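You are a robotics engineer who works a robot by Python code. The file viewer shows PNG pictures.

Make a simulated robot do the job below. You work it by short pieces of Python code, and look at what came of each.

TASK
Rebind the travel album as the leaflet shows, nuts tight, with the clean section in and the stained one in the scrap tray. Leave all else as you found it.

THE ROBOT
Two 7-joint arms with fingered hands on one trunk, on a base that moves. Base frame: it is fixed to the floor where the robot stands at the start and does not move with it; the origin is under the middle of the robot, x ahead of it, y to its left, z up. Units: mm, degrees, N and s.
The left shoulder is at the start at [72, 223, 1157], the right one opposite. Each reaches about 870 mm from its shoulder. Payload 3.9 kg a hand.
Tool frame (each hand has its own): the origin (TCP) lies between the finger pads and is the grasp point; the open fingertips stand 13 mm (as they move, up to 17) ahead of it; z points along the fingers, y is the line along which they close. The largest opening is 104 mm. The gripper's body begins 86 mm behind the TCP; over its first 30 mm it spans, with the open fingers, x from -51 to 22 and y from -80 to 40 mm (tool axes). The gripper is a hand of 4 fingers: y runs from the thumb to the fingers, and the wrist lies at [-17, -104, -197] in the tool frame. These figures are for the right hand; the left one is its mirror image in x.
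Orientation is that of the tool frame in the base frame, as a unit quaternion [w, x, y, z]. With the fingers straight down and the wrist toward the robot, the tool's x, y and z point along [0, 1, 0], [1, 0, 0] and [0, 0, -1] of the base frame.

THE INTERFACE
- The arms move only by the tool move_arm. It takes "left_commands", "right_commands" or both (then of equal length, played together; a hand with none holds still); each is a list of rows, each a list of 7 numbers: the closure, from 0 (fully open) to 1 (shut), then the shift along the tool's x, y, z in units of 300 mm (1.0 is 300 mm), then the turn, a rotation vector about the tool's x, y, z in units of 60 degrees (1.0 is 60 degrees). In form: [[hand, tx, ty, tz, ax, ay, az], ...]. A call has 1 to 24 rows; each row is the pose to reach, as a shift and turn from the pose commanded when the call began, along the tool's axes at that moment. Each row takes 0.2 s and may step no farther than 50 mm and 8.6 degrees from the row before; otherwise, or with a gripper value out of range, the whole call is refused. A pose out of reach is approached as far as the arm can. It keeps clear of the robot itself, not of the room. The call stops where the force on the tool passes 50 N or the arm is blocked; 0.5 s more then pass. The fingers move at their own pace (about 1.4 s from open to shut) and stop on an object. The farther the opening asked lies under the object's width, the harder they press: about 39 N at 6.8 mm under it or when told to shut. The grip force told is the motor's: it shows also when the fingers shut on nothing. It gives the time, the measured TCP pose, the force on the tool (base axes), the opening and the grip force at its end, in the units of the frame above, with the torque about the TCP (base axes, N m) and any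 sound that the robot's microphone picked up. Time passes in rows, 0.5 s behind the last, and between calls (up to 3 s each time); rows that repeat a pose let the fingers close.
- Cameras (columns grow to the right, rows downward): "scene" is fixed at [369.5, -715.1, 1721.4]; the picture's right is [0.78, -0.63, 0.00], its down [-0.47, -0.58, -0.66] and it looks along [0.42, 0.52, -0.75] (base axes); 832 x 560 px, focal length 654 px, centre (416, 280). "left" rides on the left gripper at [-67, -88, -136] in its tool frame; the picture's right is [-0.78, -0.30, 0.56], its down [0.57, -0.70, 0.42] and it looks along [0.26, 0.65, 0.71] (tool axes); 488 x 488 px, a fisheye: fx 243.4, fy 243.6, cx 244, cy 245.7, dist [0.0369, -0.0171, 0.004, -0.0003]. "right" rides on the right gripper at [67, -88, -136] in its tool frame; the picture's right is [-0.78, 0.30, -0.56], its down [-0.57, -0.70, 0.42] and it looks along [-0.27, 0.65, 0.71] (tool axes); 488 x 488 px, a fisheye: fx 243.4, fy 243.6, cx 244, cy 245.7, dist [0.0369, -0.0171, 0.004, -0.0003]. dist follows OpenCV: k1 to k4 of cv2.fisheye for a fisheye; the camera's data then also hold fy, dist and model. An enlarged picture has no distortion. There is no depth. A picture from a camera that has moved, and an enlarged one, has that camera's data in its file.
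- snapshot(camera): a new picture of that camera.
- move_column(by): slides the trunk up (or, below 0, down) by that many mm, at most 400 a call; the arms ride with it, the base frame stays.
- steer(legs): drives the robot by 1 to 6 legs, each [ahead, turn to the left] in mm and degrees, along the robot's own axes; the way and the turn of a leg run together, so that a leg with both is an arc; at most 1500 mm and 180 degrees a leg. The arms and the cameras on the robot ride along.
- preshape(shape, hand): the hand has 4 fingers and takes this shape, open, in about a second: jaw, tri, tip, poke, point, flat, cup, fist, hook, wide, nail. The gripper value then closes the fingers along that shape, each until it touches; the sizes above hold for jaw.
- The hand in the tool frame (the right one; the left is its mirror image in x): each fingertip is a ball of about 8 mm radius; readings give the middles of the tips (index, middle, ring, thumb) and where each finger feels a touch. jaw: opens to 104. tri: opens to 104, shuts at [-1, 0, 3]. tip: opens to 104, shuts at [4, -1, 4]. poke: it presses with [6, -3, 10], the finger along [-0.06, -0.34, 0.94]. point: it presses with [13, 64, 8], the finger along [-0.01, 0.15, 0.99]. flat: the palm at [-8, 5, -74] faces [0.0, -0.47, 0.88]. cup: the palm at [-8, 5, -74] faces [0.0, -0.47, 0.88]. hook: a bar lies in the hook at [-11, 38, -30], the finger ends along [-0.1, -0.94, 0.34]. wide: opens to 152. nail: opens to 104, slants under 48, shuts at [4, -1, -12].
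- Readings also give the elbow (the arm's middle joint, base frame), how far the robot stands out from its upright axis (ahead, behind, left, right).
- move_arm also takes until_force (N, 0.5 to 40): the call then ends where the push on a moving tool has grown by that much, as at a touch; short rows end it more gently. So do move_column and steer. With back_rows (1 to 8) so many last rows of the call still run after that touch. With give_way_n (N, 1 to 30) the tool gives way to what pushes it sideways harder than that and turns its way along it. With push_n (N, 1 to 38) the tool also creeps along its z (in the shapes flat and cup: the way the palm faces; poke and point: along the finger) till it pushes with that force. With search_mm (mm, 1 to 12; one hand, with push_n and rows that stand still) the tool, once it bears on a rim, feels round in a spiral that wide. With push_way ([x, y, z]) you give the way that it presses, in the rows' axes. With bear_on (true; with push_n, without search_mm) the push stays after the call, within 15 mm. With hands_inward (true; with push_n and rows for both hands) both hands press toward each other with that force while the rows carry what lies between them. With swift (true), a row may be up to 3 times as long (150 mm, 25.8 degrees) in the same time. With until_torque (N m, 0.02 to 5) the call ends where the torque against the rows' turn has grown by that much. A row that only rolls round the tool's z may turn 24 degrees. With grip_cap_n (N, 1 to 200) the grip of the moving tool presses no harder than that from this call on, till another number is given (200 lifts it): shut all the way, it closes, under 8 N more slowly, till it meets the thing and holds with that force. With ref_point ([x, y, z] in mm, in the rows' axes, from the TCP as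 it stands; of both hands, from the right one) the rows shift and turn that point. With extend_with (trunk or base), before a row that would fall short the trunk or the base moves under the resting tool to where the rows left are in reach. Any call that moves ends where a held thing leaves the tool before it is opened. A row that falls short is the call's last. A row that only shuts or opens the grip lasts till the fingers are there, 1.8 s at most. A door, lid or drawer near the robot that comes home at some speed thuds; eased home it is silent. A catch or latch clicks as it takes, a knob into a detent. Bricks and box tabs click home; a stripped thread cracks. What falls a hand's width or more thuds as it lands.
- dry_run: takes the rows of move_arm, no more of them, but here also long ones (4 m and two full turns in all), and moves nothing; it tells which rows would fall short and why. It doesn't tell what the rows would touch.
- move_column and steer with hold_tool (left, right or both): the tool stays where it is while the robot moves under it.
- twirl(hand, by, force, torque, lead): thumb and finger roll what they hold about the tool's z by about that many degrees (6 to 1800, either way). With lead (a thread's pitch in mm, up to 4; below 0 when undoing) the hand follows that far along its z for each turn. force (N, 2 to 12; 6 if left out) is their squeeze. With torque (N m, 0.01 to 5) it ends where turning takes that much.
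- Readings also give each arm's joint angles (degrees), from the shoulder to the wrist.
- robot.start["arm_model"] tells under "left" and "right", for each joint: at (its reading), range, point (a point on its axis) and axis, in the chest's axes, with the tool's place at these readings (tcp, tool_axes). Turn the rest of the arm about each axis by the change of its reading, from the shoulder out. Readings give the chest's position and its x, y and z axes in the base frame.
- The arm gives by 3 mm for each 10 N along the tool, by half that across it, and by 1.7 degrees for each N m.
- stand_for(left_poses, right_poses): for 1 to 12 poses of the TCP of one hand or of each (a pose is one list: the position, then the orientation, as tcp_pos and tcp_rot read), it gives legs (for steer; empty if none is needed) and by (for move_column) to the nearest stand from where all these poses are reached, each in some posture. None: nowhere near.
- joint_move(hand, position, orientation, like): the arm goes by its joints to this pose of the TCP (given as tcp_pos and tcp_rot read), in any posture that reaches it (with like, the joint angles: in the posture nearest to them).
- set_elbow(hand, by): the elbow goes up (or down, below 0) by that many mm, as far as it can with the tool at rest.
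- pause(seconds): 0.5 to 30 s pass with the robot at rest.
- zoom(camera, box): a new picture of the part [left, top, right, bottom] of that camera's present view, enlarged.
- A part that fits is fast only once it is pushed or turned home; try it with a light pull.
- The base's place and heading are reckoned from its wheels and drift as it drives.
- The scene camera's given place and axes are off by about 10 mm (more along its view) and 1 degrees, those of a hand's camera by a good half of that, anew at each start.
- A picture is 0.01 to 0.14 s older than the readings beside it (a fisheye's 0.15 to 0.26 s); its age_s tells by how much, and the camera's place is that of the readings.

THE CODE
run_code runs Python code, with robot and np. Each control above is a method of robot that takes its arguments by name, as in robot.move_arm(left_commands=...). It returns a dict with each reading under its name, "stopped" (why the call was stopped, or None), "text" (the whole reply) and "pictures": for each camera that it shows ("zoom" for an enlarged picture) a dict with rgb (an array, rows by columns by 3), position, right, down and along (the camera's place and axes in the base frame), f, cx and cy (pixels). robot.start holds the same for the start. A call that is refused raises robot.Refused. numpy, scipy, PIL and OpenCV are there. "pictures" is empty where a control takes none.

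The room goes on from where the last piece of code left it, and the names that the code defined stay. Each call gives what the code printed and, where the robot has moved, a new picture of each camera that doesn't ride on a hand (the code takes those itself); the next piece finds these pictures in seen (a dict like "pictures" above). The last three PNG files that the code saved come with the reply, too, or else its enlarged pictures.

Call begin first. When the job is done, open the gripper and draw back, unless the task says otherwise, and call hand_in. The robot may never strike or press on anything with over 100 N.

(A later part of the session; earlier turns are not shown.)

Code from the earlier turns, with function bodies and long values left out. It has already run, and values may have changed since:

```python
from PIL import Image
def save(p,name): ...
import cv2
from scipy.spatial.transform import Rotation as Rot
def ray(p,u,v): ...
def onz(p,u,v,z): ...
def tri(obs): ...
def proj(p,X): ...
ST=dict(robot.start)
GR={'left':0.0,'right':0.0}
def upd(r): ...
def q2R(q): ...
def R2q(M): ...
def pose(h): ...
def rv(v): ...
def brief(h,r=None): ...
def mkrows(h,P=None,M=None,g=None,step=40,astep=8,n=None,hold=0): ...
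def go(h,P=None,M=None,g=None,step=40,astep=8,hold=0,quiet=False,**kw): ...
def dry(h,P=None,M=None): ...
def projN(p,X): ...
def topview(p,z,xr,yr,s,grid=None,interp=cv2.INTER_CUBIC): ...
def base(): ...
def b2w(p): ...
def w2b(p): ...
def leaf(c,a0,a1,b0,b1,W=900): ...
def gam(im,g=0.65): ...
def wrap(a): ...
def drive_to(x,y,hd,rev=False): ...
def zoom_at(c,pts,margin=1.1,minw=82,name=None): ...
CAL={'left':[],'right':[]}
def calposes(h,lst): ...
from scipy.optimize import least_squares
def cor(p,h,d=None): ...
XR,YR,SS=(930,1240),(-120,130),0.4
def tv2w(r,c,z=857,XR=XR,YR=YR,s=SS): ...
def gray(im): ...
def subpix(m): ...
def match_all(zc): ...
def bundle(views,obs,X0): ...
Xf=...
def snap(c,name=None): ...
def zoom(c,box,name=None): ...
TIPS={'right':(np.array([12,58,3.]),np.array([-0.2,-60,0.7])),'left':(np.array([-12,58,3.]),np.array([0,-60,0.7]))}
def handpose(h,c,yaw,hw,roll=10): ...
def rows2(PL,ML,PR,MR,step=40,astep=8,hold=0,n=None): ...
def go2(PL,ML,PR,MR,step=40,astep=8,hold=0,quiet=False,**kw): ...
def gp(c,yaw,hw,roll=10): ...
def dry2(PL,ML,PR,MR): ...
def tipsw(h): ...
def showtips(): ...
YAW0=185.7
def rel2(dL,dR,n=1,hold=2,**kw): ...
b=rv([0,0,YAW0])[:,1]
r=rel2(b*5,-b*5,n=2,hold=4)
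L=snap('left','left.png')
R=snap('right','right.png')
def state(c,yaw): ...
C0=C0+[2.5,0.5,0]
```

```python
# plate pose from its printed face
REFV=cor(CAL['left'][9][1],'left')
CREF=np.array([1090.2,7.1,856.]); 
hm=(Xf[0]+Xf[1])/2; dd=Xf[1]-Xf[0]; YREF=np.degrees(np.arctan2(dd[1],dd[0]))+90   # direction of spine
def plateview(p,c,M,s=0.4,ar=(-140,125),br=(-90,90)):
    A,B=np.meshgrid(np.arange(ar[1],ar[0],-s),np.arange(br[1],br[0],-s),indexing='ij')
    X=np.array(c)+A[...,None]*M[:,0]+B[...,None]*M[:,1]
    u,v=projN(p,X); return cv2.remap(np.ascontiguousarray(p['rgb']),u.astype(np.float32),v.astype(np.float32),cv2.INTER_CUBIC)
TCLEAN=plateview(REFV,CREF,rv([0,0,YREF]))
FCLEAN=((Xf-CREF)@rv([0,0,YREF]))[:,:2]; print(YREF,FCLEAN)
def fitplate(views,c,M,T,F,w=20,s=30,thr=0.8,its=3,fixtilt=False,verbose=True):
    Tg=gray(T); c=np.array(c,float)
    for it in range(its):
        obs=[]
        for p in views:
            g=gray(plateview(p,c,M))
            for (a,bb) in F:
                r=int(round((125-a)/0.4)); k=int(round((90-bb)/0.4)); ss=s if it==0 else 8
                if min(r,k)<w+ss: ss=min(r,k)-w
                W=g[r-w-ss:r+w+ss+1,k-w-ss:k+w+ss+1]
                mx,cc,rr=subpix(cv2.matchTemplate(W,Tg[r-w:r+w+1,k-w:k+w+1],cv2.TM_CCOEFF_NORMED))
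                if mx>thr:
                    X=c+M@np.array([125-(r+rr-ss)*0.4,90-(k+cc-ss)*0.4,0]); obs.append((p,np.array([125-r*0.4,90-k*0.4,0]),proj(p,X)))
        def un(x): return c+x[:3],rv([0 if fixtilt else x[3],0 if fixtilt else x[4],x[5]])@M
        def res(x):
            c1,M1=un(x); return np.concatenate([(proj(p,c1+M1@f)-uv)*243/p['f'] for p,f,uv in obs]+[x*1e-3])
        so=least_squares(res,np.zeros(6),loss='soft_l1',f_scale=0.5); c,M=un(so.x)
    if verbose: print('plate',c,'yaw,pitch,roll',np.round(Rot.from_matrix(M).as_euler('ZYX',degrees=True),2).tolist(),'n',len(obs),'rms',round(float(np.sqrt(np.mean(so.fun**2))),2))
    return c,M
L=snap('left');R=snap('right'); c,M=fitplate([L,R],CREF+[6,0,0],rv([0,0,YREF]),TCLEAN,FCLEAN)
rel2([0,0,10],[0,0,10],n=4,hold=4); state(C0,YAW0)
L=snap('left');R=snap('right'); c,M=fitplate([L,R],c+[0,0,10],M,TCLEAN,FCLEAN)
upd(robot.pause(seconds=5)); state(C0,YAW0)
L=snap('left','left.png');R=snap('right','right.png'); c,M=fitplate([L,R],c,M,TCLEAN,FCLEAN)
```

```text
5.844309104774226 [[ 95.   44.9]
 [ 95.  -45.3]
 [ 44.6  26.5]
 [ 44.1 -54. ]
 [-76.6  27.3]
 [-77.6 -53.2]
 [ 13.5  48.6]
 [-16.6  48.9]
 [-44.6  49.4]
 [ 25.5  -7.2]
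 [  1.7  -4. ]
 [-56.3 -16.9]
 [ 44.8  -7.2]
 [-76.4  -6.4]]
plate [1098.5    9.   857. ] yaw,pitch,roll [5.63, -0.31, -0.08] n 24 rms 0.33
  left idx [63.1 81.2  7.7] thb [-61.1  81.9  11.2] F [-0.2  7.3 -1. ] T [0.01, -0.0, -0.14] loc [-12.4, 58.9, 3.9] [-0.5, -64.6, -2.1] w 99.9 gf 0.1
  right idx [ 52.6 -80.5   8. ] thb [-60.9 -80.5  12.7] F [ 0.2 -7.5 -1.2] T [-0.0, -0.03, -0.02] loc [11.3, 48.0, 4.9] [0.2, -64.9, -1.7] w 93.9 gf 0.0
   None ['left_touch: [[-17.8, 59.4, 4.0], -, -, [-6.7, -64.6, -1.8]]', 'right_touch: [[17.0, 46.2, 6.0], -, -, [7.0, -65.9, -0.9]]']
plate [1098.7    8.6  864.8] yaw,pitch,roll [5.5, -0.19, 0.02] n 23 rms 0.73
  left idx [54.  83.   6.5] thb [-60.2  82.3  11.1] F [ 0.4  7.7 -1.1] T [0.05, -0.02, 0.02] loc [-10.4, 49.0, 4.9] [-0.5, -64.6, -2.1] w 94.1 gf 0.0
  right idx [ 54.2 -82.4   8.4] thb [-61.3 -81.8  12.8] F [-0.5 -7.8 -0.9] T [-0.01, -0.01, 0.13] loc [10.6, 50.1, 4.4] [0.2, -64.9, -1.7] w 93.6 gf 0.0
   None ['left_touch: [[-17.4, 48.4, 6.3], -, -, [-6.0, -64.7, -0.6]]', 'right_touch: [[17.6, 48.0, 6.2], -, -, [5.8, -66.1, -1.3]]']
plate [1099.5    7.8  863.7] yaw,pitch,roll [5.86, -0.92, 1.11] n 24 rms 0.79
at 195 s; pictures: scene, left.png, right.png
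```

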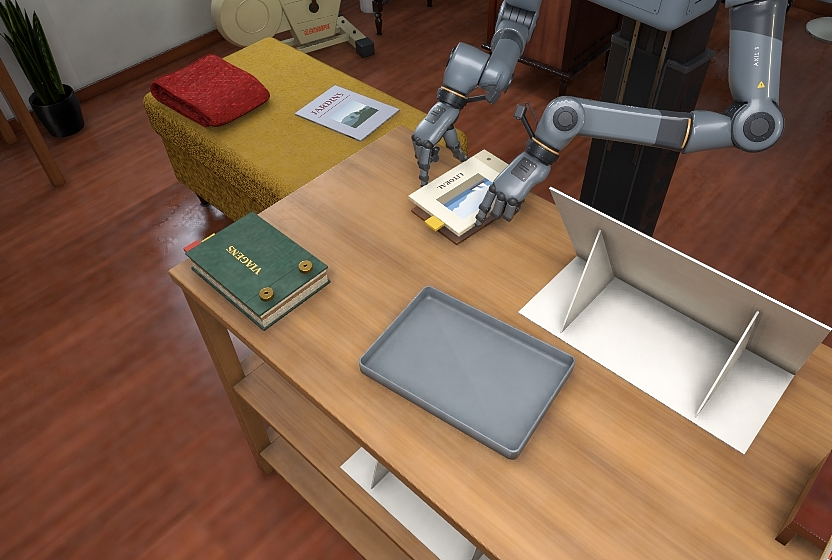

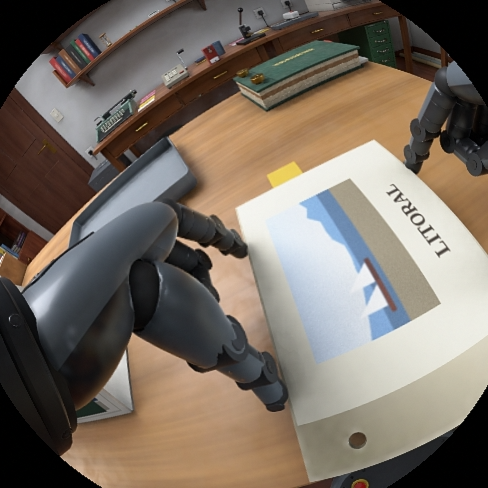

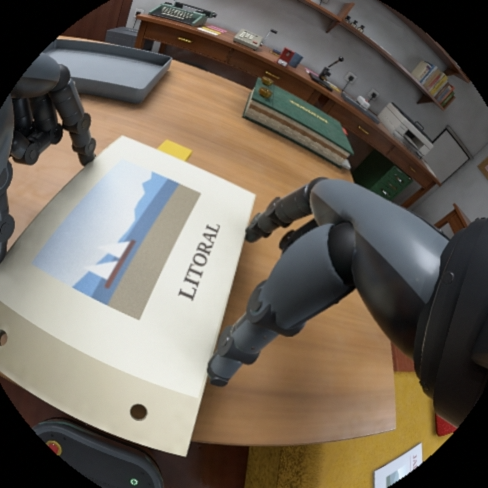

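```python
rel2([0,0,-9],[0,0,-9],n=3,hold=2); state(C0,YAW0)
rel2(b*9,-b*9,n=3,hold=3); state(C0,YAW0)
rel2([0,0,60],[0,0,60],n=3,hold=2,grip_cap_n=200)
L=snap('left');R=snap('right'); c,M=fitplate([L,R],CREF+[8,0,0],rv([0,0,YREF]),TCLEAN,FCLEAN)
SH={}
for sh in ['cup','flat','hook','fist','tri','jaw']:
    upd(robot.preshape(shape=sh,hand='right')); upd(robot.pause(seconds=1)); print(sh,ST['right_fingertips'],ST['right_grip_width'])
    SH[sh]=np.hstack([cv2.resize(zoom('scene',[385,45,515,175])['rgb'],(400,400)),cv2.resize(zoom('left',[330,0,488,158])['rgb'],(400,400))])
k=list(SH); Image.fromarray(np.vstack([np.hstack([SH[k[i]],SH[k[i+1]]]) for i in (0,2,4)])).save('a.png')
```

```text
left idx [54.3 82.2 -0.6] thb [-60.6  82.7   3. ] F [0.1 7.9 1.2] T [-0.02, -0.08, -0.07] loc [-10.8, 50.2, 4.9] [0.2, -64.1, -2.0] w 96.4 gf 0.1
  right idx [ 66.8 -81.9   4. ] thb [-60.7 -83.2   4.4] F [-0.9 -7.4 -0.5] T [-0.0, -0.05, 0.15] loc [13.0, 62.1, 0.5] [-1.0, -64.6, -2.4] w 93.2 gf 0.0
   None ['left_touch: [[-16.8, 49.2, 5.8], -, -, [-5.7, -65.2, 0.2]]', 'right_touch: [[19.2, 62.6, 2.5], -, -, [6.5, -66.0, -0.5]]']
  left idx [62.6 89.   1.1] thb [-56.3  89.4   0.3] F [0.4 0.2 0.2] T [-0.01, 0.03, 0.02] loc [-11.8, 57.9, 3.1] [0.2, -60.4, 1.3] w 100.5 gf 0.1
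  right idx [ 59.3 -87.2   0.1] thb [-57.8 -86.1   1.2] F [ 0.  -0.   0.1] T [-0.03, -0.03, 0.0] loc [11.9, 56.0, 3.9] [1.1, -60.6, 0.8] w 100.0 gf 0.0
plate [1099.7    8.   857.5] yaw,pitch,roll [5.66, -0.1, -0.06] n 28 rms 0.42
cup [[16.6, 98.8, -28.2], [-11.6, 108.5, -23.0], [-39.8, 98.9, -26.4], [53.8, 39.3, -34.2]] 58.5
flat [[16.8, 95.9, -23.5], [-11.5, 105.1, -18.8], [-37.8, 92.8, -18.7], [41.1, 55.9, -47.0]] 0.1
hook [[10.6, 33.4, -15.5], [-11.7, 36.6, -10.4], [-33.2, 30.6, -15.2], [50.2, 48.1, -41.0]] 40.0
fist [[7.1, -13.6, -47.6], [-10.3, -8.0, -56.2], [-30.1, -9.3, -60.4], [22.3, 34.7, -34.0]] 0.1
tri [[11.9, 55.4, 4.2], [-11.8, 58.8, 3.9], [-30.2, -7.7, -54.4], [-0.3, -60.4, 0.5]] 95.0
jaw [[11.9, 55.4, 4.2], [-11.8, 58.8, 3.9], [-35.3, 60.0, -0.2], [-0.3, -60.4, 0.5]] 94.9
at 213 s; pictures: scene, a.png
```

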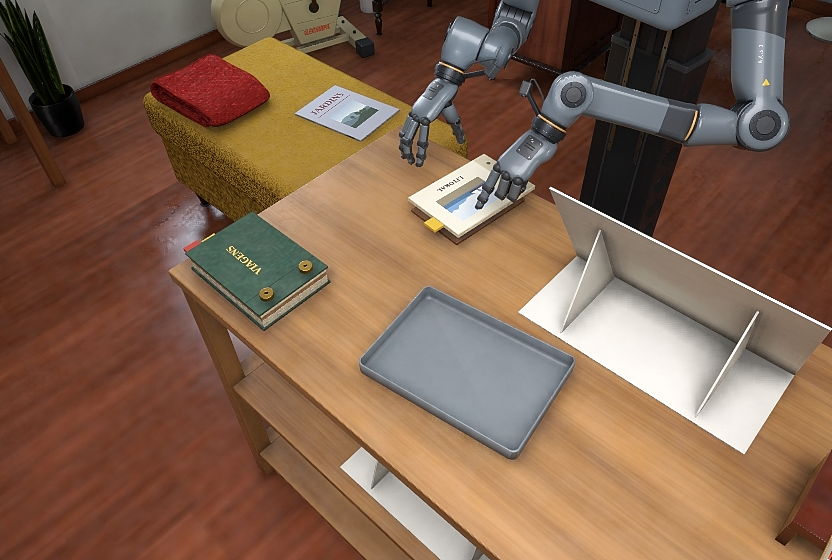

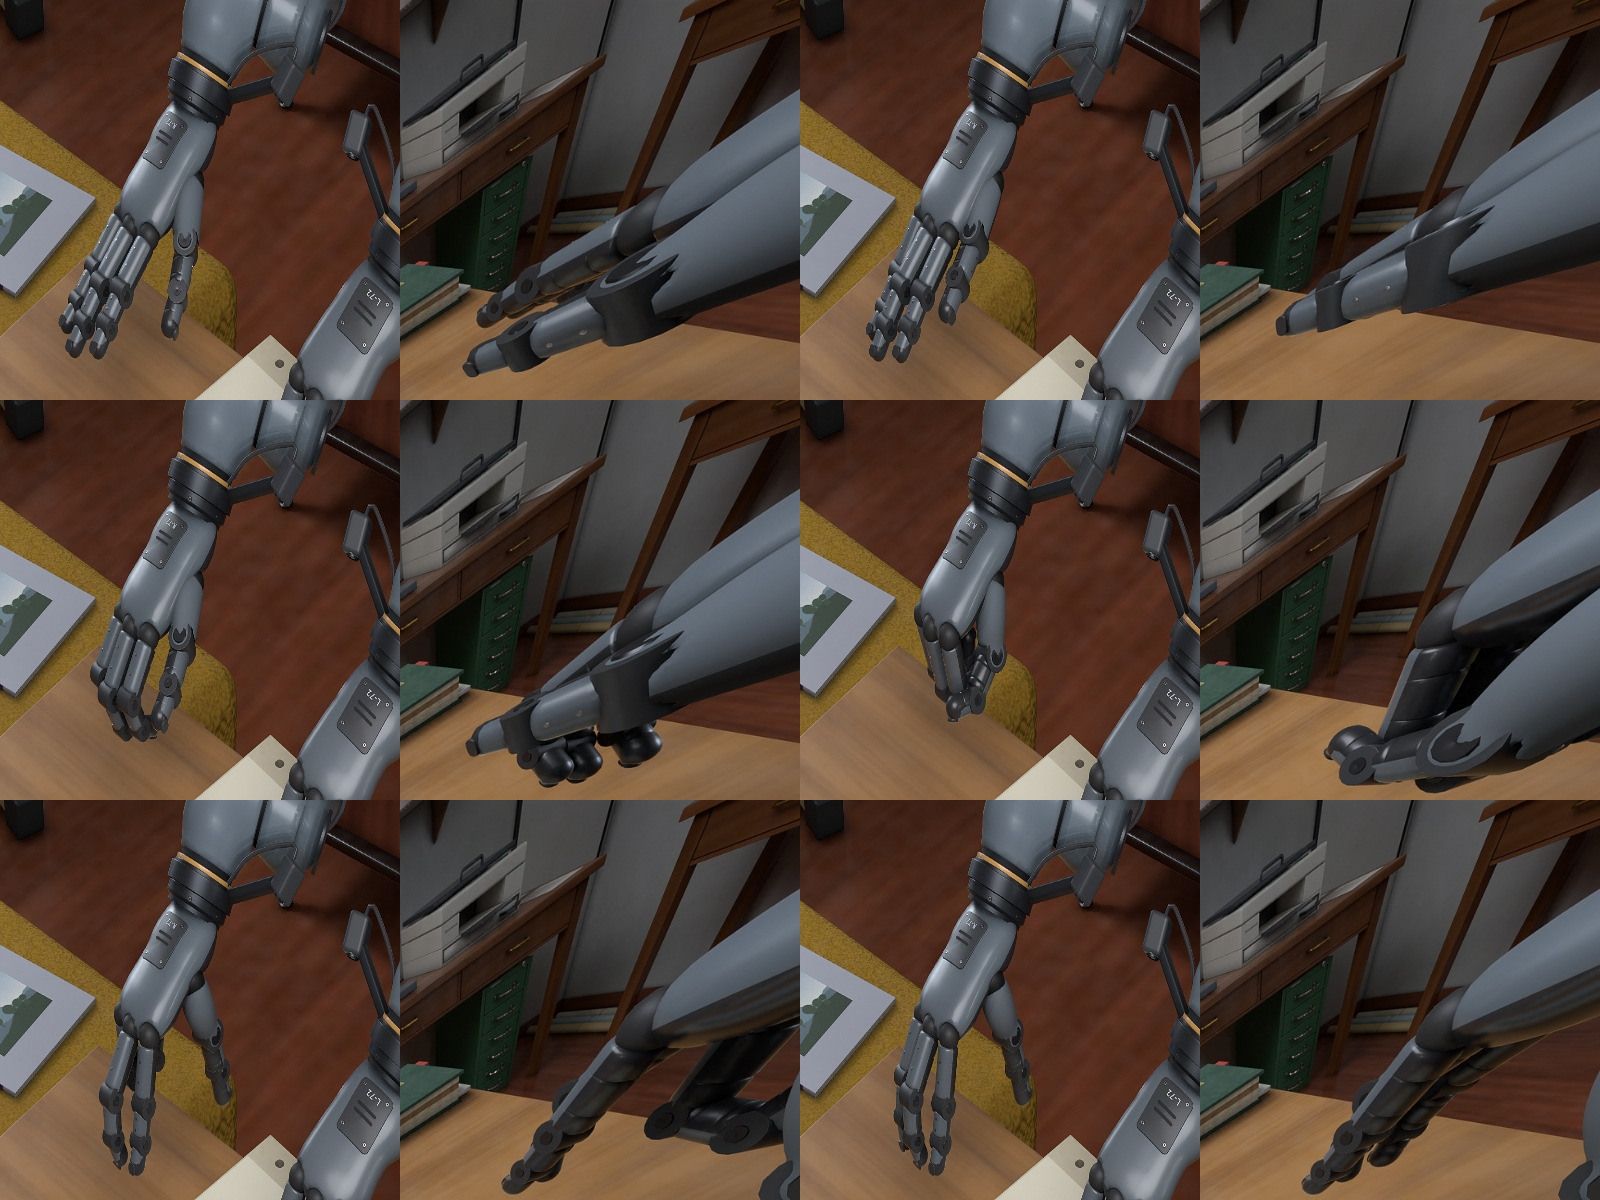

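```python
upd(robot.preshape(shape='tip',hand='right'))
GR['left']=GR['right']=0.2
rel2([0,0,0],[0,0,0],n=1,hold=4)
for h in ('left','right'):
    t=np.array(ST[h+'_fingertips']); TIPS[h]=(t[0],t[3]); print(t[0],t[3],ST[h+'_grip_width'])
C0=np.array([c[0],c[1],852.5]); YAW0=185.7
go2(*gp(C0+[0,0,20],YAW0,81),step=20,quiet=True)
go2(*gp(C0,YAW0,80),step=10,hold=2,quiet=True); state(C0,YAW0)
rel2(-b*6.5,b*6.5,n=4,hold=1); state(C0,YAW0)
for i in range(6):
    r=upd(robot.pause(seconds=0.5)); print(ST['t'],[ST[h+'_fingertips'][k] for h in ('left','right') for k in (0,3)],ST['left_wrist_force'])
```

```text
[-11.3  47.9   5. ] [ -0.2 -50.9   2.7] 85.0
[10.5 48.1  3.8] [  0.1 -50.9   3. ] 84.3
  left idx [49.8 88.1  0.1] thb [-49.7  87.9   0.1] F [-0.1  0.   0. ] T [-0.02, 0.01, -0.01] loc [-11.3, 47.9, 5.0] [-0.2, -50.9, 2.7] w 85.0 gf 0.0
  right idx [ 48.1 -87.   -0. ] thb [-51.4 -87.1  -0.4] F [ 0.1 -0.3  0.1] T [0.01, 0.01, 0.03] loc [10.5, 48.1, 3.8] [0.1, -50.9, 3.0] w 84.3 gf 0.1
  left idx [50.  82.7  1.2] thb [-49.6  83.1   0.4] F [-0.3  3.4  0.3] T [0.01, -0.02, -0.02] loc [-11.3, 47.9, 5.0] [0.4, -51.0, 3.2] w 83.4 gf 0.1
  right idx [ 49.3 -82.1  -0. ] thb [-48.7 -82.2  -0.4] F [-0.4 -3.9 -0.4] T [0.03, -0.0, -0.03] loc [10.5, 48.1, 3.8] [-0.2, -49.3, 3.3] w 80.7 gf 0.0
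   None ['left_touch: [[-16.2, 46.5, 5.7], -, -, [-5.4, -52.6, 3.7]]', 'right_touch: [[17.3, 46.6, 4.6], -, -, [6.1, -51.0, 3.9]]']
222.4 [[-10.2, 47.9, 4.3], [1.2, -49.8, 3.0], [11.2, 49.2, 5.3], [-0.2, -49.3, 3.3]] [1.0, -2.9, 0.5]
222.9 [[-10.2, 47.9, 4.3], [0.2, -50.0, 2.5], [9.9, 32.9, 6.3], [-0.3, -32.0, 4.8]] [1.2, -4.0, 0.2]
223.4 [[-11.6, 49.0, 4.8], [-1.6, -49.6, 3.1], [8.8, 27.5, 4.8], [0.7, -28.3, 3.1]] [0.3, -4.0, 0.0]
223.9 [[-10.7, 48.0, 4.4], [-0.8, -49.6, 3.4], [13.2, 62.4, -0.8], [-1.4, -61.4, -1.1]] [-0.8, -3.0, 0.4]
224.5 [[-10.7, 48.0, 4.4], [-0.8, -49.6, 3.4], [11.9, 52.7, 3.6], [-0.4, -58.2, 2.2]] [-0.3, -3.6, -0.5]
225.0 [[-10.7, 48.0, 4.4], [0.6, -50.7, 5.1], [11.1, 46.1, 3.6], [0.5, -50.5, 2.3]] [0.2, -4.7, 0.6]
at 225 s; pictures: scene
```

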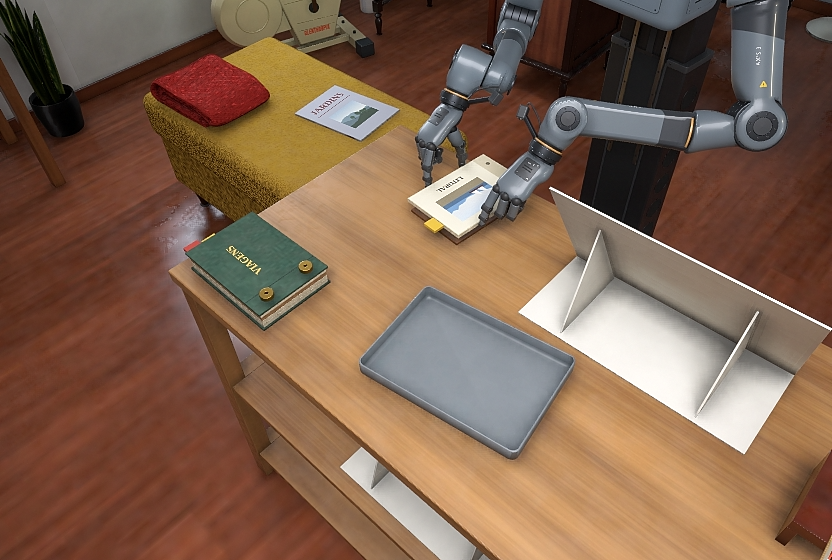

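```python
rel2(b*9,-b*9,n=3,hold=2); state(C0,YAW0)
rel2([0,0,70],[0,0,70],n=3,hold=1)
GR['left']=GR['right']=0.0
rel2([0,0,0],[0,0,0],n=1,hold=1)
upd(robot.preshape(shape='jaw',hand='right')); upd(robot.preshape(shape='jaw',hand='left'))
L=snap('left');R=snap('right'); c,M=fitplate([L,R],c,M,TCLEAN,FCLEAN)
for g in (0.0,0.2,0.4,0.6,0.8,1.0):
    GR['left']=GR['right']=g; rel2([0,0,0],[0,0,0],n=1,hold=4)
    print(g,ST['right_fingertips'],ST['left_fingertips'],ST['right_grip_width'])
    SH[g]=np.hstack([cv2.resize(zoom('scene',[385,45,515,175])['rgb'],(400,400)),cv2.resize(zoom('left',[330,0,488,158])['rgb'],(400,400))])
Image.fromarray(np.vstack([np.hstack([SH[a],SH[bb]]) for a,bb in ((0.2,0.4),(0.6,1.0))])).save('a.png')
```

```text
left idx [49.6 87.6  2.2] thb [-47.9  87.1   1.6] F [-0.6 -0.4 -0.4] T [0.01, -0.02, -0.03] loc [-10.7, 48.0, 4.4] [0.1, -48.9, 2.7] w 81.1 gf 0.1
  right idx [ 51.2 -85.3   0.1] thb [-48.3 -85.3  -0.4] F [-0.3 -0.3  0. ] T [-0.02, -0.01, -0.02] loc [11.0, 48.6, 3.5] [0.1, -50.3, 3.4] w 83.1 gf 0.1
   stopped in row 4 (left hand): the held thing left the tool; the commanded pose is now the measured one ['stopped in row 4 (left hand): the held thing left the tool; the commanded pose is now the measured one']
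plate [1097.5    6.8  855.8] yaw,pitch,roll [5.78, 0.41, 0.11] n 28 rms 0.23
0.0 [[12.1, 58.8, 3.5], [-11.2, 60.5, 3.2], [-35.1, 60.0, 1.4], [0.4, -60.4, 0.6]] [[-12.2, 58.2, 2.2], [11.0, 59.3, 3.2], [34.6, 58.7, 0.6], [-0.2, -59.5, 1.0]] 93.4
0.2 [[11.0, 48.6, 4.6], [-10.3, 50.5, 3.8], [-33.9, 49.9, 1.2], [-0.5, -49.5, 3.3]] [[-10.8, 49.6, 5.6], [10.6, 45.7, 3.5], [33.6, 49.9, 0.7], [0.7, -41.7, 3.7]] 84.1
0.4 [[9.6, 39.4, 3.8], [-11.0, 38.0, 3.9], [-33.1, 40.1, 1.0], [0.1, -39.8, 2.9]] [[-10.5, 39.3, 3.7], [11.3, 39.6, 4.7], [32.6, 40.3, 1.0], [0.4, -39.6, 3.9]] 62.6
0.6 [[8.6, 29.4, 4.6], [-10.9, 28.7, 4.1], [-32.8, 29.4, 1.0], [0.0, -29.2, 2.2]] [[-9.3, 27.7, 4.6], [11.1, 28.0, 4.2], [31.7, 29.3, 0.7], [0.6, -29.4, 2.6]] 40.2
0.8 [[7.6, 17.5, 3.3], [-11.3, 17.9, 4.2], [-31.0, 19.7, 1.4], [0.4, -19.1, 3.0]] [[-8.1, 18.3, 2.7], [11.5, 18.0, 4.0], [31.2, 18.6, 0.2], [0.1, -18.4, 2.8]] 19.6
1.0 [[6.3, 4.9, 3.7], [-10.5, 4.3, 3.5], [-29.9, 4.1, -0.5], [-1.8, 1.8, 1.0]] [[-7.2, 5.2, 2.9], [10.3, 5.1, 3.1], [30.5, 4.1, 0.4], [2.2, 1.1, -0.7]] 0.2
at 247 s; pictures: scene, a.png
```

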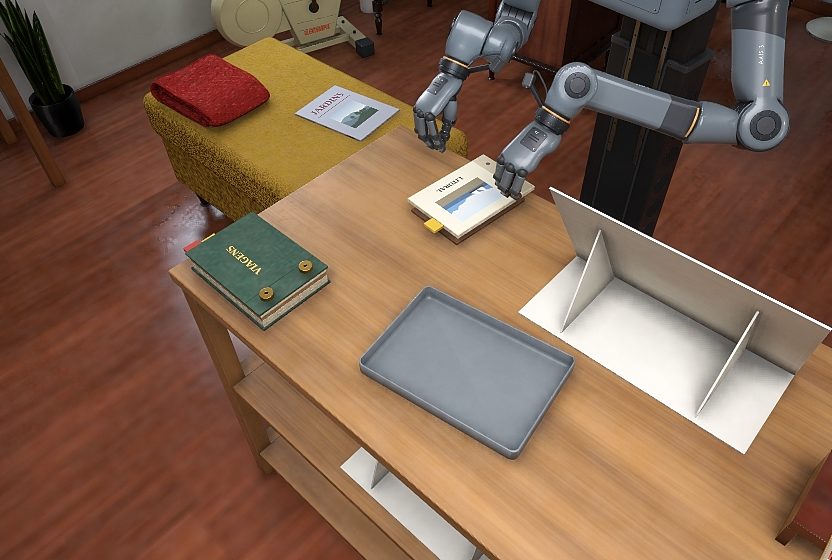

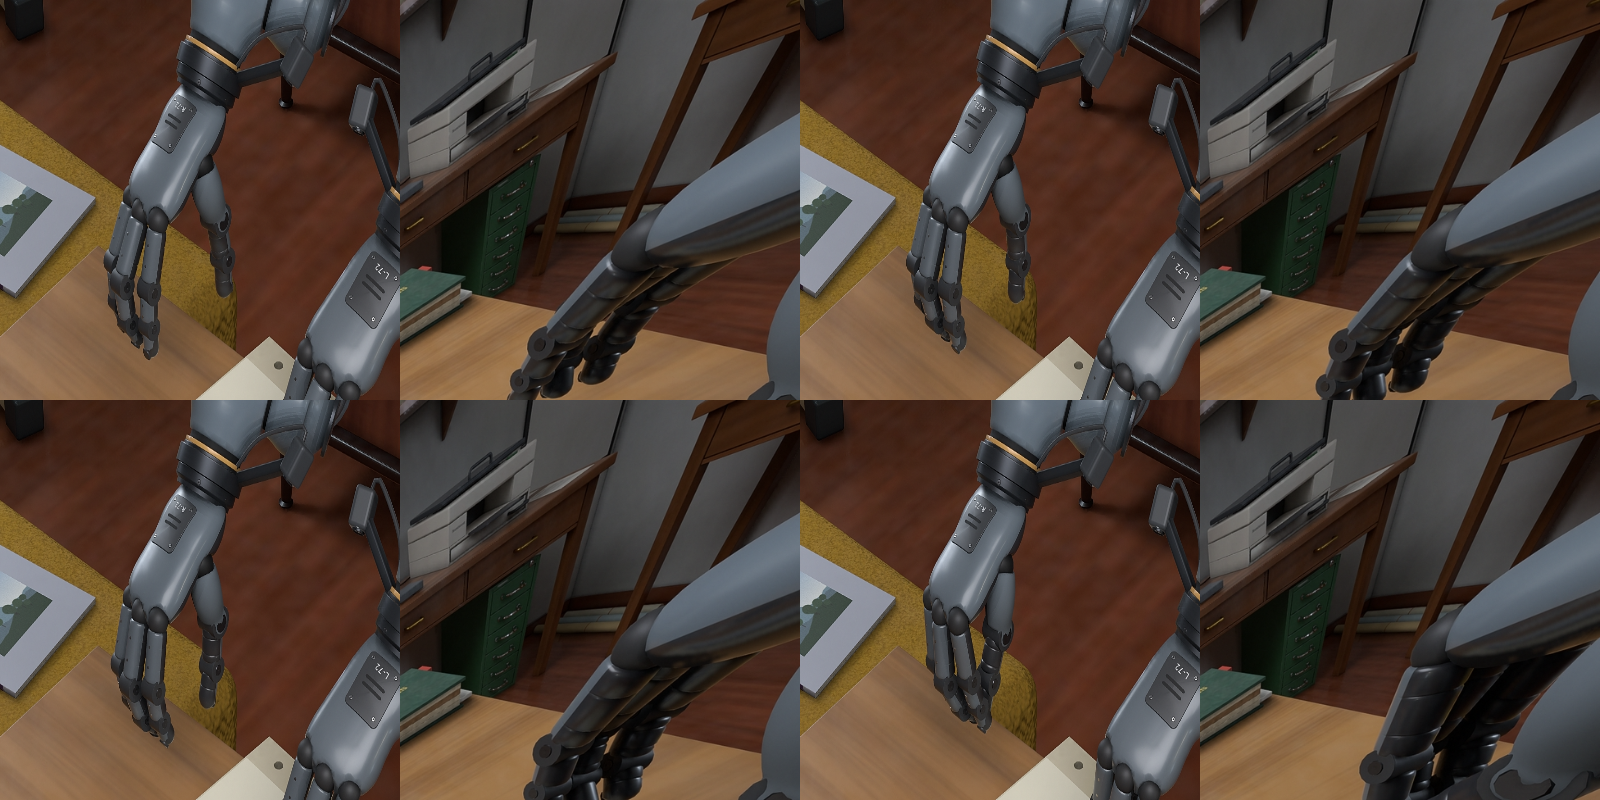

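```python
GA=0.5
TA={'right':(np.array([9.1,34.3,4.1]),np.array([-32.6,34.7,1.0])),'left':(np.array([-9.6,34.0,4.1]),np.array([32.3,34.7,0.9]))}
def handposeA(h,c,yaw,hw,tau=37,pitch=0):
    s=1 if h=='left' else -1; t=np.radians(tau)
    M0=np.array([[-s,0,0],[0,s*np.cos(t),-np.sin(t)],[0,-s*np.sin(t),-np.cos(t)]]).T
    I,G=TA[h]; e=M0@(I-G); e/=np.linalg.norm(e); ax=np.cross(e,[1,0,0]); M0=Rot.from_rotvec(ax/np.linalg.norm(ax)*np.arcsin(np.linalg.norm(ax))).as_matrix()@M0
    Y=rv([0,0,yaw])@rv([0,pitch,0]); M=Y@M0
    mid=np.array(c,float)+Y@np.array([0,s*(hw+8),0])
    return mid-M@((I+G)/2),M
def gpA(c,yaw,hw,tau=37,pitch=0): return (*handposeA('left',c,yaw,hw,tau,pitch),*handposeA('right',c,yaw,hw,tau,pitch))
def state(c,yaw):
    Y=rv([0,0,yaw])
    for h in ('left','right'):
        t=(tipsw(h)-c)@Y; F=np.array(ST[h+'_mean force'] if (h+'_mean force') in ST['text'] else ST[h+'_wrist_force'])
        print(' ',h,t[0],t[1],t[2],'F',F@Y,'T',np.round(np.array(ST[h+'_wrist_torque'])@Y,2).tolist(),'y',[f[1] for f in ST[h+'_fingertips']],'gf',ST[h+'_grip_force'])
    ex=[l for l in ST['text'].split('\n') if any(w in l for w in ('touch','sound','stop','short','push','heard'))]
    if ex: print('  ',ex)
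GR['left']=GR['right']=GA; rel2([0,0,0],[0,0,0],n=1,hold=2)
C0=np.array([c[0],c[1],852.5]); YAW0=185.7
print(dry2(*gpA(C0+[0,0,70],YAW0,100)))
```

```text
every row is in reach
at 251 s; pictures: scene
```

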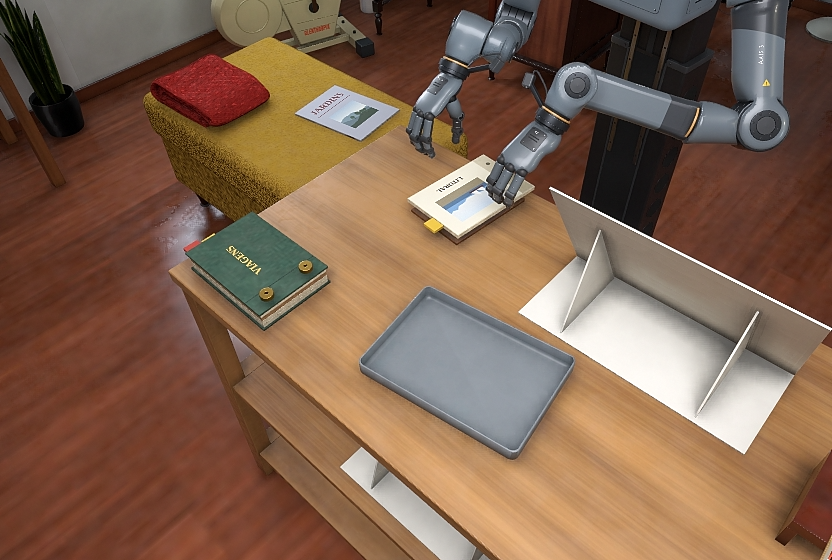

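```python
r=go2(*gpA(C0+[0,0,70],YAW0,100),hold=1); state(C0,YAW0); print(ST['left_joint angles'],ST['right_joint angles'],ST['left_elbow'])
go2(*gpA(C0+[0,0,25],YAW0,84),step=20,hold=2,quiet=True); state(C0,YAW0)
L=snap('left','left.png'); R=snap('right','right.png'); zoom('scene',[370,20,610,260],'z.png');
```

```text
left t 253.9 pos [1095.3  -75.2  946.6] z [-0.13, 0.59, -0.8] y [0.1, -0.79, -0.6] F [0.2, -0.9, 0.2] T [0.02, -0.02, -0.01] w 50.6 gf 0.0 stop None
right t 253.9 pos [1078.    87.7  946. ] z [-0.01, -0.6, -0.8] y [-0.07, 0.8, -0.6] F [0.0, -1.1, 0.4] T [0.02, 0.01, 0.0] w 50.9 gf 0.1 stop None
  left [ 20.8 106.1  71.3] [ -0.8 105.3  69.5] [-22.5 106.3  70.6] F [-0.1  0.9  0.2] T [-0.02, 0.02, -0.01] y [33.3, 34.1, 34.6, -34.1] gf 0.0
  right [  20.6 -108.    70.6] [   0.1 -106.2   69.3] [ -21.4 -108.4   71.4] F [0.1 1.1 0.4] T [-0.02, -0.01, 0.0] y [34.1, 33.6, 34.3, -35.3] gf 0.1
[22.9, 17.5, -29.0, 109.3, 27.7, -115.3, 137.4] [24.0, 16.7, -29.9, 108.1, 27.5, -115.3, 136.6] [1417.8, -247.2, 1027.1]
  left [22.9 93.  25.9] [ 1.4 92.2 24.2] [-20.4  93.3  25.2] F [-0.1 -0.3 -0.1] T [-0.01, 0.01, -0.01] y [33.3, 34.1, 34.6, -34.1] gf 0.0
  right [ 22.5 -91.7  27.6] [  2.  -89.9  26.2] [-19.5 -92.2  28.2] F [0.2 0.1 0.1] T [0.01, -0.0, -0.03] y [34.1, 33.6, 34.3, -35.3] gf 0.0
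at 256 s; pictures: scene, left.png, right.png, z.png
```

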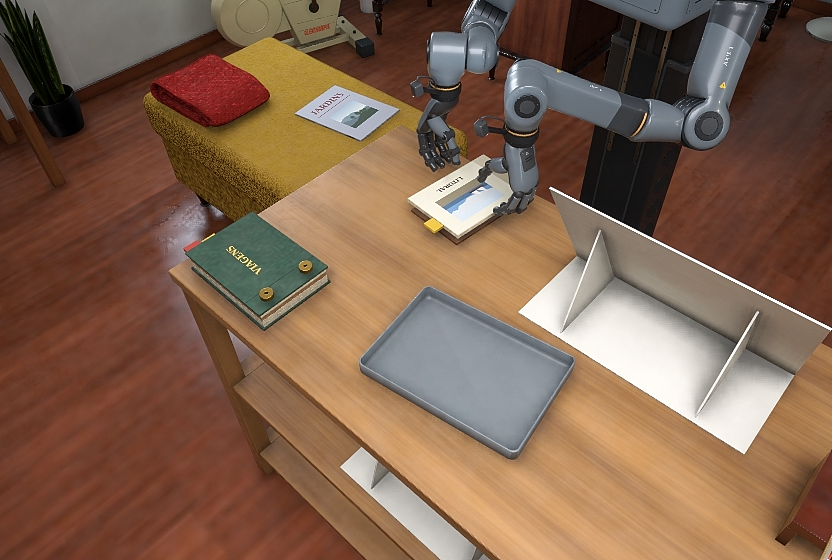

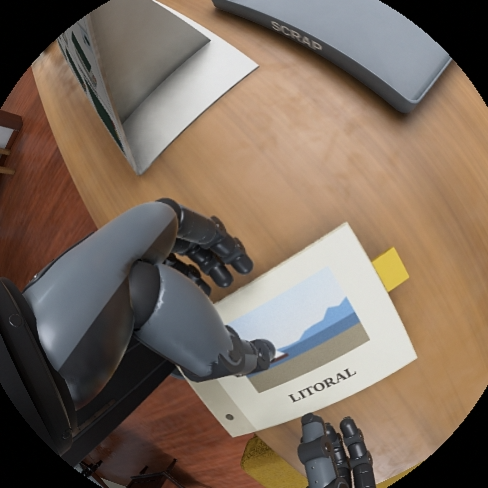

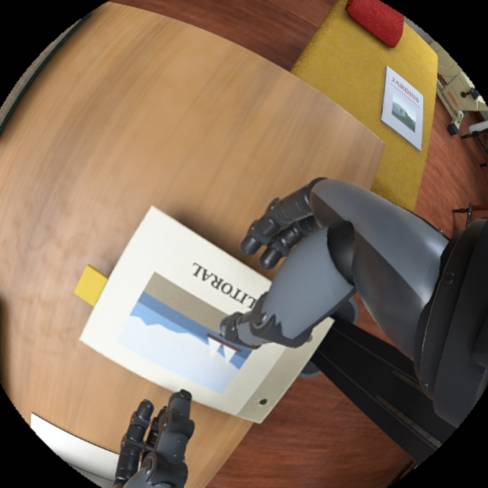

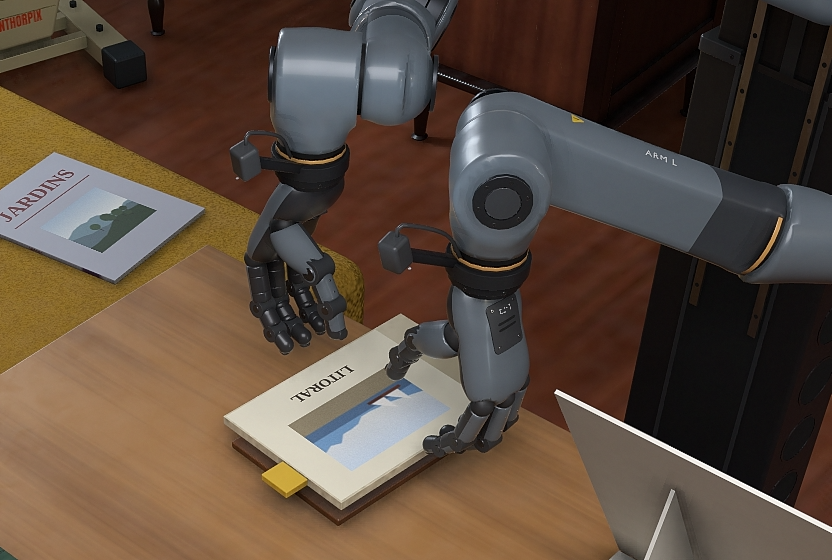

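```python
upd(robot.move_column(by=70,hold_tool='both')); print(ST['left_joint angles'],ST['right_joint angles'],ST['stopped'])
go2(*gpA(C0,YAW0,82),step=10,hold=2,quiet=True); state(C0,YAW0)
for d in (5,1.5,1.5,1.5,1.5):
    rel2(-b*d,b*d,n=2,hold=4); print(d); state(C0,YAW0)
    if abs(np.array(ST['left_wrist_force'])@b)>9: break
for i in range(5):
    r=upd(robot.pause(seconds=0.5)); print(ST['t'],[ST[h+'_fingertips'][k][1] for h in ('left','right') for k in (0,1,2,3)],ST['left_wrist_force'])
zoom('scene',[420,140,560,250],'z.png'); zoom('left',[190,200,300,310],'z1.png');zoom('right',[200,190,310,300],'z2.png');
```

```text
[19.2, 17.4, -37.1, 95.9, 23.8, -97.3, 136.8] [19.9, 15.9, -37.2, 95.0, 22.9, -97.4, 136.0] None
  left [22.6 89.2  1.1] [ 1.1 88.4 -0.8] [-20.7  89.2   0.2] F [-0.  -0.1  0.1] T [-0.02, -0.01, 0.01] y [33.3, 34.1, 34.6, -34.1] gf 0.1
  right [ 21.8 -88.9   1. ] [  1.3 -87.   -0.4] [-20.2 -89.2   1.6] F [ 0.3 -0.2 -0. ] T [0.02, -0.04, -0.02] y [34.1, 33.6, 34.3, -35.3] gf 0.1
5
  left [22.1 84.6 -0.2] [ 0.6 83.7 -2.1] [-21.2  84.5  -1.1] F [ 0.3  0.  -0.3] T [-0.0, -0.01, -0.01] y [33.3, 34.1, 34.6, -34.1] gf 0.0
  right [ 21.9 -84.1  -0.3] [  1.4 -82.2  -1.7] [-20.1 -84.4   0.2] F [ 0.2 -0.3 -0. ] T [-0.01, -0.02, 0.02] y [34.1, 33.6, 34.3, -35.3] gf 0.1
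1.5
  left [22.9 83.7  1.2] [ 1.8 81.6 -0.9] [-20.   82.5   0.1] F [-0.3  0.9  0.1] T [0.03, -0.02, -0.01] y [34.1, 34.1, 34.6, -34.1] gf 0.0
  right [ 20.9 -83.1   1. ] [  0.4 -81.2  -0.4] [-21.1 -83.4   1.5] F [-0.5 -1.1 -0.3] T [-0.02, 0.02, 0.0] y [34.1, 33.6, 34.3, -35.3] gf 0.2
   ['left_touch: [-, [12.3, 29.2, 7.6], -, -]', 'right_touch: [-, [-12.1, 29.4, 7.7], -, -]']
1.5
  left [23.  83.2  0.7] [ 2.2 81.2 -1. ] [-19.7  81.7   1.3] F [-0.2  2.9 -0.1] T [0.06, 0.0, -0.01] y [34.3, 34.1, 33.5, -34.1] gf 0.0
  right [ 21.5 -84.    0.2] [  1.  -82.1  -1.3] [-20.5 -84.1   0.7] F [ 0.  -3.2 -0.2] T [-0.08, 0.01, 0.04] y [34.1, 33.6, 34.3, -35.3] gf 0.1
   ['left_touch: [-, [11.3, 28.7, 8.0], [33.2, 28.5, 3.9], -]', 'right_touch: [[10.3, 28.2, 7.7], [-12.5, 29.6, 7.1], [-33.0, 28.9, 6.2], -]']
1.5
  left [22.7 82.4  1.1] [ 1.6 81.  -0.4] [-20.3  81.5   1.9] F [-0.5  5.5 -0.1] T [0.1, 0.02, -0.06] y [33.9, 34.1, 33.5, -34.1] gf 0.0
  right [ 21.6 -84.   -0.1] [  1.1 -82.   -1.5] [-20.4 -84.1   0.5] F [-0.1 -5.1  0.1] T [-0.1, -0.01, 0.04] y [34.1, 33.6, 34.3, -35.3] gf 0.0
   ['left_touch: [[-9.1, 28.0, 7.7], [10.9, 30.2, 7.6], [33.8, 28.2, 4.0], -]', 'right_touch: [[10.4, 28.1, 8.5], [-11.8, 29.3, 7.2], [-33.2, 29.5, 4.4], -]']
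1.5
  left [22.4 82.4  0.8] [ 1.3 81.  -0.6] [-20.5  81.5   1.8] F [-0.   7.5 -0.2] T [0.18, -0.02, -0.07] y [33.9, 34.1, 33.5, -34.1] gf 0.1
  right [ 21.  -82.4   0.5] [  0.5 -80.4  -0.9] [-21.  -82.4   1. ] F [ 0.  -7.2  0.3] T [-0.2, 0.04, 0.08] y [34.1, 33.6, 34.3, -35.3] gf 0.0
   ['left_touch: [[-9.2, 27.9, 7.2], [12.1, 29.7, 7.1], [32.5, 28.5, 3.6], -]', 'right_touch: [[9.2, 28.7, 8.3], [-12.1, 29.8, 6.7], [-33.1, 29.0, 3.8], -]']
266.8 [33.6, 34.1, 33.5, -34.1, 34.1, 33.6, 34.3, -35.3] [0.1, -7.1, 0.0]
267.3 [34.3, 34.1, 33.5, -34.1, 34.1, 33.6, 34.3, -35.3] [-0.2, -7.4, -1.1]
267.8 [34.3, 34.1, 33.5, -34.1, 34.1, 33.6, 34.3, -35.3] [0.2, -8.3, 0.1]
268.3 [33.6, 34.7, 33.5, -34.1, 34.1, 33.6, 34.3, -35.3] [-0.3, -7.2, -1.5]
268.8 [33.7, 33.5, 33.5, -34.1, 34.1, 33.6, 34.3, -35.3] [1.2, -8.0, -0.2]
at 269 s; pictures: scene, z.png, z1.png, z2.png
```

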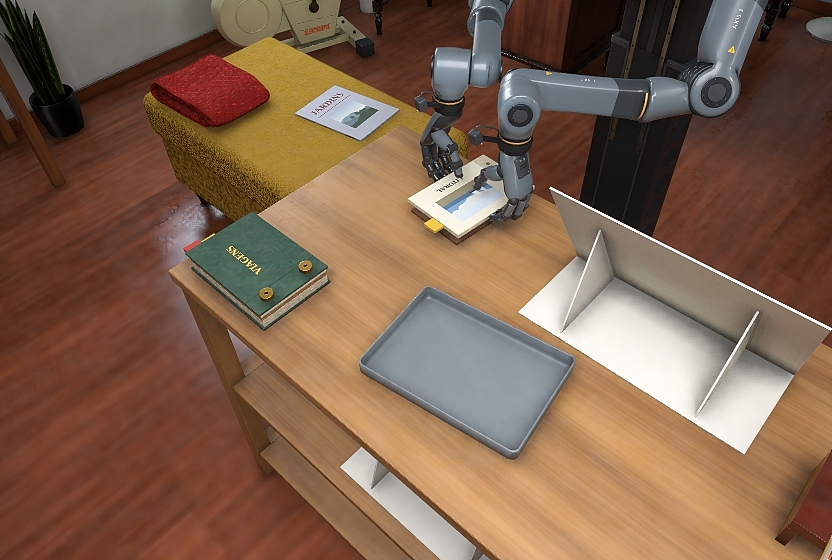

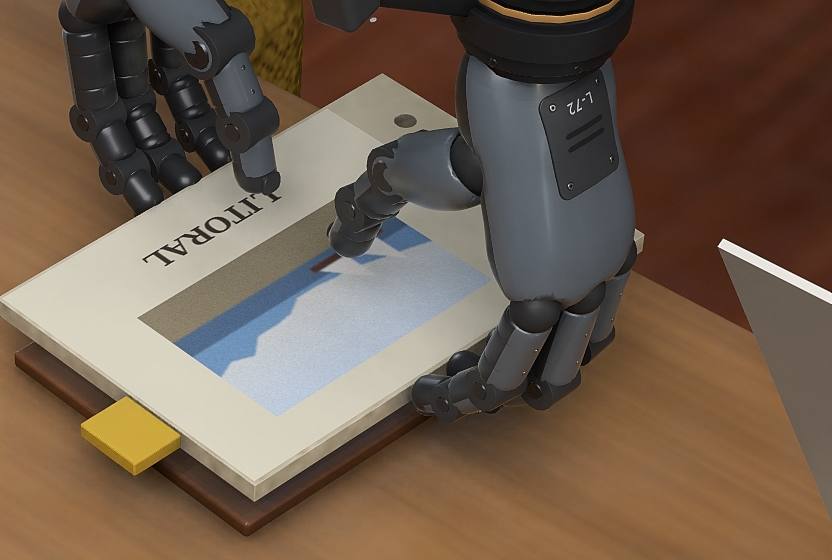

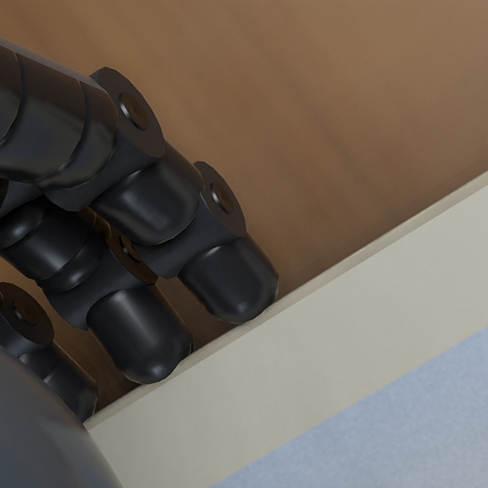

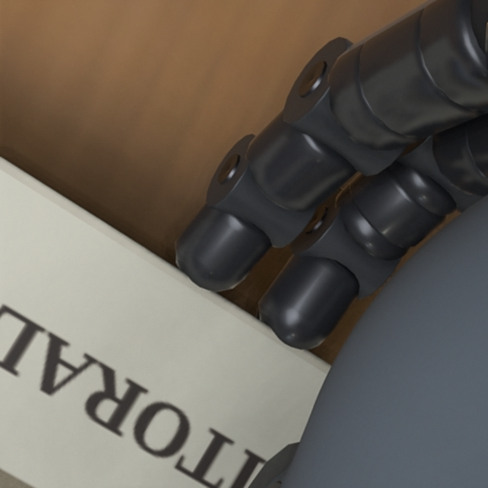

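```python
rel2(-b*1.5,b*1.5,n=1,hold=3)
L=snap('left');R=snap('right'); c,M=fitplate([L,R],c,M,TCLEAN,FCLEAN)
rel2([0,0,10],[0,0,10],n=4,hold=4); state(C0,YAW0)
L=snap('left');R=snap('right'); c,M=fitplate([L,R],c+[0,0,10],M,TCLEAN,FCLEAN)
for i in range(2):
    upd(robot.pause(seconds=10)); state(C0,YAW0)
    L=snap('left');R=snap('right'); c,M=fitplate([L,R],c,M,TCLEAN,FCLEAN)
```

```text
plate [1097.7    7.9  853.7] yaw,pitch,roll [6.11, -1.7, -1.4] n 18 rms 1.09
  left [21.6 81.6 10.8] [ 0.  80.1 10. ] [-21.5  80.8  11.7] F [-0.3  9.7 -1.1] T [0.23, 0.01, -0.12] y [33.7, 33.5, 33.5, -34.1] gf 0.1
  right [ 22.1 -83.1  10.6] [  1.6 -81.2   9.2] [-19.9 -83.3  11.2] F [ 0.  -9.5 -1.3] T [-0.24, 0.04, 0.11] y [34.1, 33.6, 34.3, -35.3] gf 0.2
   ['left_touch: [[-9.1, 29.4, 6.5], [11.5, 30.2, 7.3], [32.9, 29.0, 3.3], -]', 'right_touch: [[9.6, 29.2, 8.2], [-10.4, 30.3, 7.1], [-32.9, 28.7, 3.4], -]']
plate [1097.7    8.3  862.6] yaw,pitch,roll [6.31, -1.32, -2.02] n 19 rms 1.41
  left [21.4 82.  10.5] [ 0.  80.2 10. ] [-21.5  80.9  11.7] F [ 0.  10.  -1.1] T [0.21, 0.04, -0.12] y [34.2, 33.5, 33.5, -34.1] gf 0.2
  right [ 22.2 -83.2  10.6] [  1.7 -81.3   9.2] [-19.8 -83.4  11.2] F [  0.1 -10.   -1.1] T [-0.24, -0.03, 0.14] y [34.1, 33.6, 34.3, -35.3] gf 0.0
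   ['left_touch: [[-9.2, 27.8, 7.9], [11.3, 29.1, 7.8], [32.8, 28.8, 4.6], -]', 'right_touch: [[9.2, 28.9, 8.4], [-11.0, 29.3, 6.9], [-32.5, 28.4, 4.0], -]']
plate [1097.7    8.3  862.3] yaw,pitch,roll [6.22, -0.63, -1.92] n 19 rms 1.4
  left [21.1 81.  10.7] [-0. 80. 10.] [-21.5  80.7  11.7] F [-0.1 10.  -1. ] T [0.19, 0.0, -0.11] y [33.4, 33.5, 33.5, -34.1] gf 0.1
  right [ 21.8 -83.1  11. ] [  1.3 -81.2   9.6] [-20.2 -83.3  11.6] F [  0.1 -10.   -1. ] T [-0.21, -0.02, 0.06] y [34.1, 33.6, 34.3, -35.3] gf 0.0
   ['left_touch: [[-9.6, 29.7, 8.3], [10.9, 30.4, 7.2], [33.0, 28.9, 4.0], -]', 'right_touch: [[9.4, 29.1, 8.1], [-10.3, 29.7, 7.9], [-33.1, 29.1, 4.3], -]']
plate [1098.1    8.4  862.5] yaw,pitch,roll [6.2, 0.42, -1.91] n 19 rms 1.39
at 292 s; pictures: scene
```

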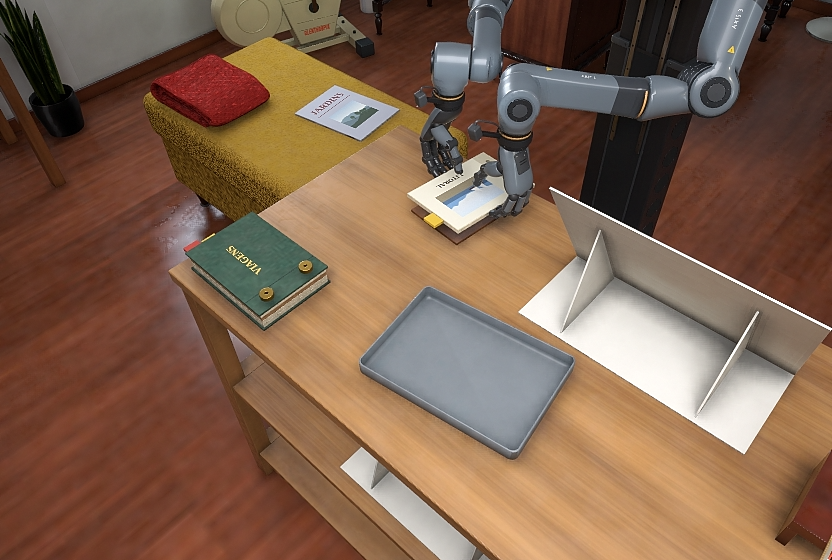

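```python
for i in range(3):
    L=snap('left');R=snap('right')
    for p in (L,R): fitplate([p],c,M,TCLEAN,FCLEAN)
    z=zoom('scene',[400,140,540,250]); 
    if i==0: z0=z
    if i<2: upd(robot.pause(seconds=8))
state(C0,YAW0)
Image.fromarray(np.hstack([z0['rgb'],z['rgb']])).save('a.png')
Image.fromarray(np.hstack([plateview(p,c,M) for p in (L,R)]+[TCLEAN])).save('b.png')
```

```text
plate [1096.1    4.9  865.3] yaw,pitch,roll [6.07, 2.08, -0.15] n 8 rms 0.06
plate [1098.4    9.6  865. ] yaw,pitch,roll [6.06, 1.76, 0.01] n 11 rms 0.12
plate [1096.     4.9  865.1] yaw,pitch,roll [5.97, 1.17, 0.13] n 8 rms 0.06
plate [1098.1    9.7  865.2] yaw,pitch,roll [5.91, 1.06, 0.09] n 11 rms 0.06
plate [1096.1    5.1  865.1] yaw,pitch,roll [6.02, 2.71, -0.1] n 8 rms 0.07
plate [1098.3    9.9  865.4] yaw,pitch,roll [5.97, 2.68, 0.0] n 11 rms 0.04
  left [20.9 80.  11.4] [-0. 80. 10.] [-21.5  80.7  11.7] F [-1.2 11.3 -1.2] T [0.23, -0.02, -0.12] y [32.2, 33.5, 33.5, -34.1] gf 0.0
  right [ 21.7 -83.2  11. ] [  1.2 -81.2   9.6] [-20.3 -83.2  11.6] F [  0.3 -10.3  -0.8] T [-0.21, -0.01, 0.09] y [34.1, 33.6, 34.3, -35.3] gf 0.1
at 308 s; pictures: scene, a.png, b.png
```

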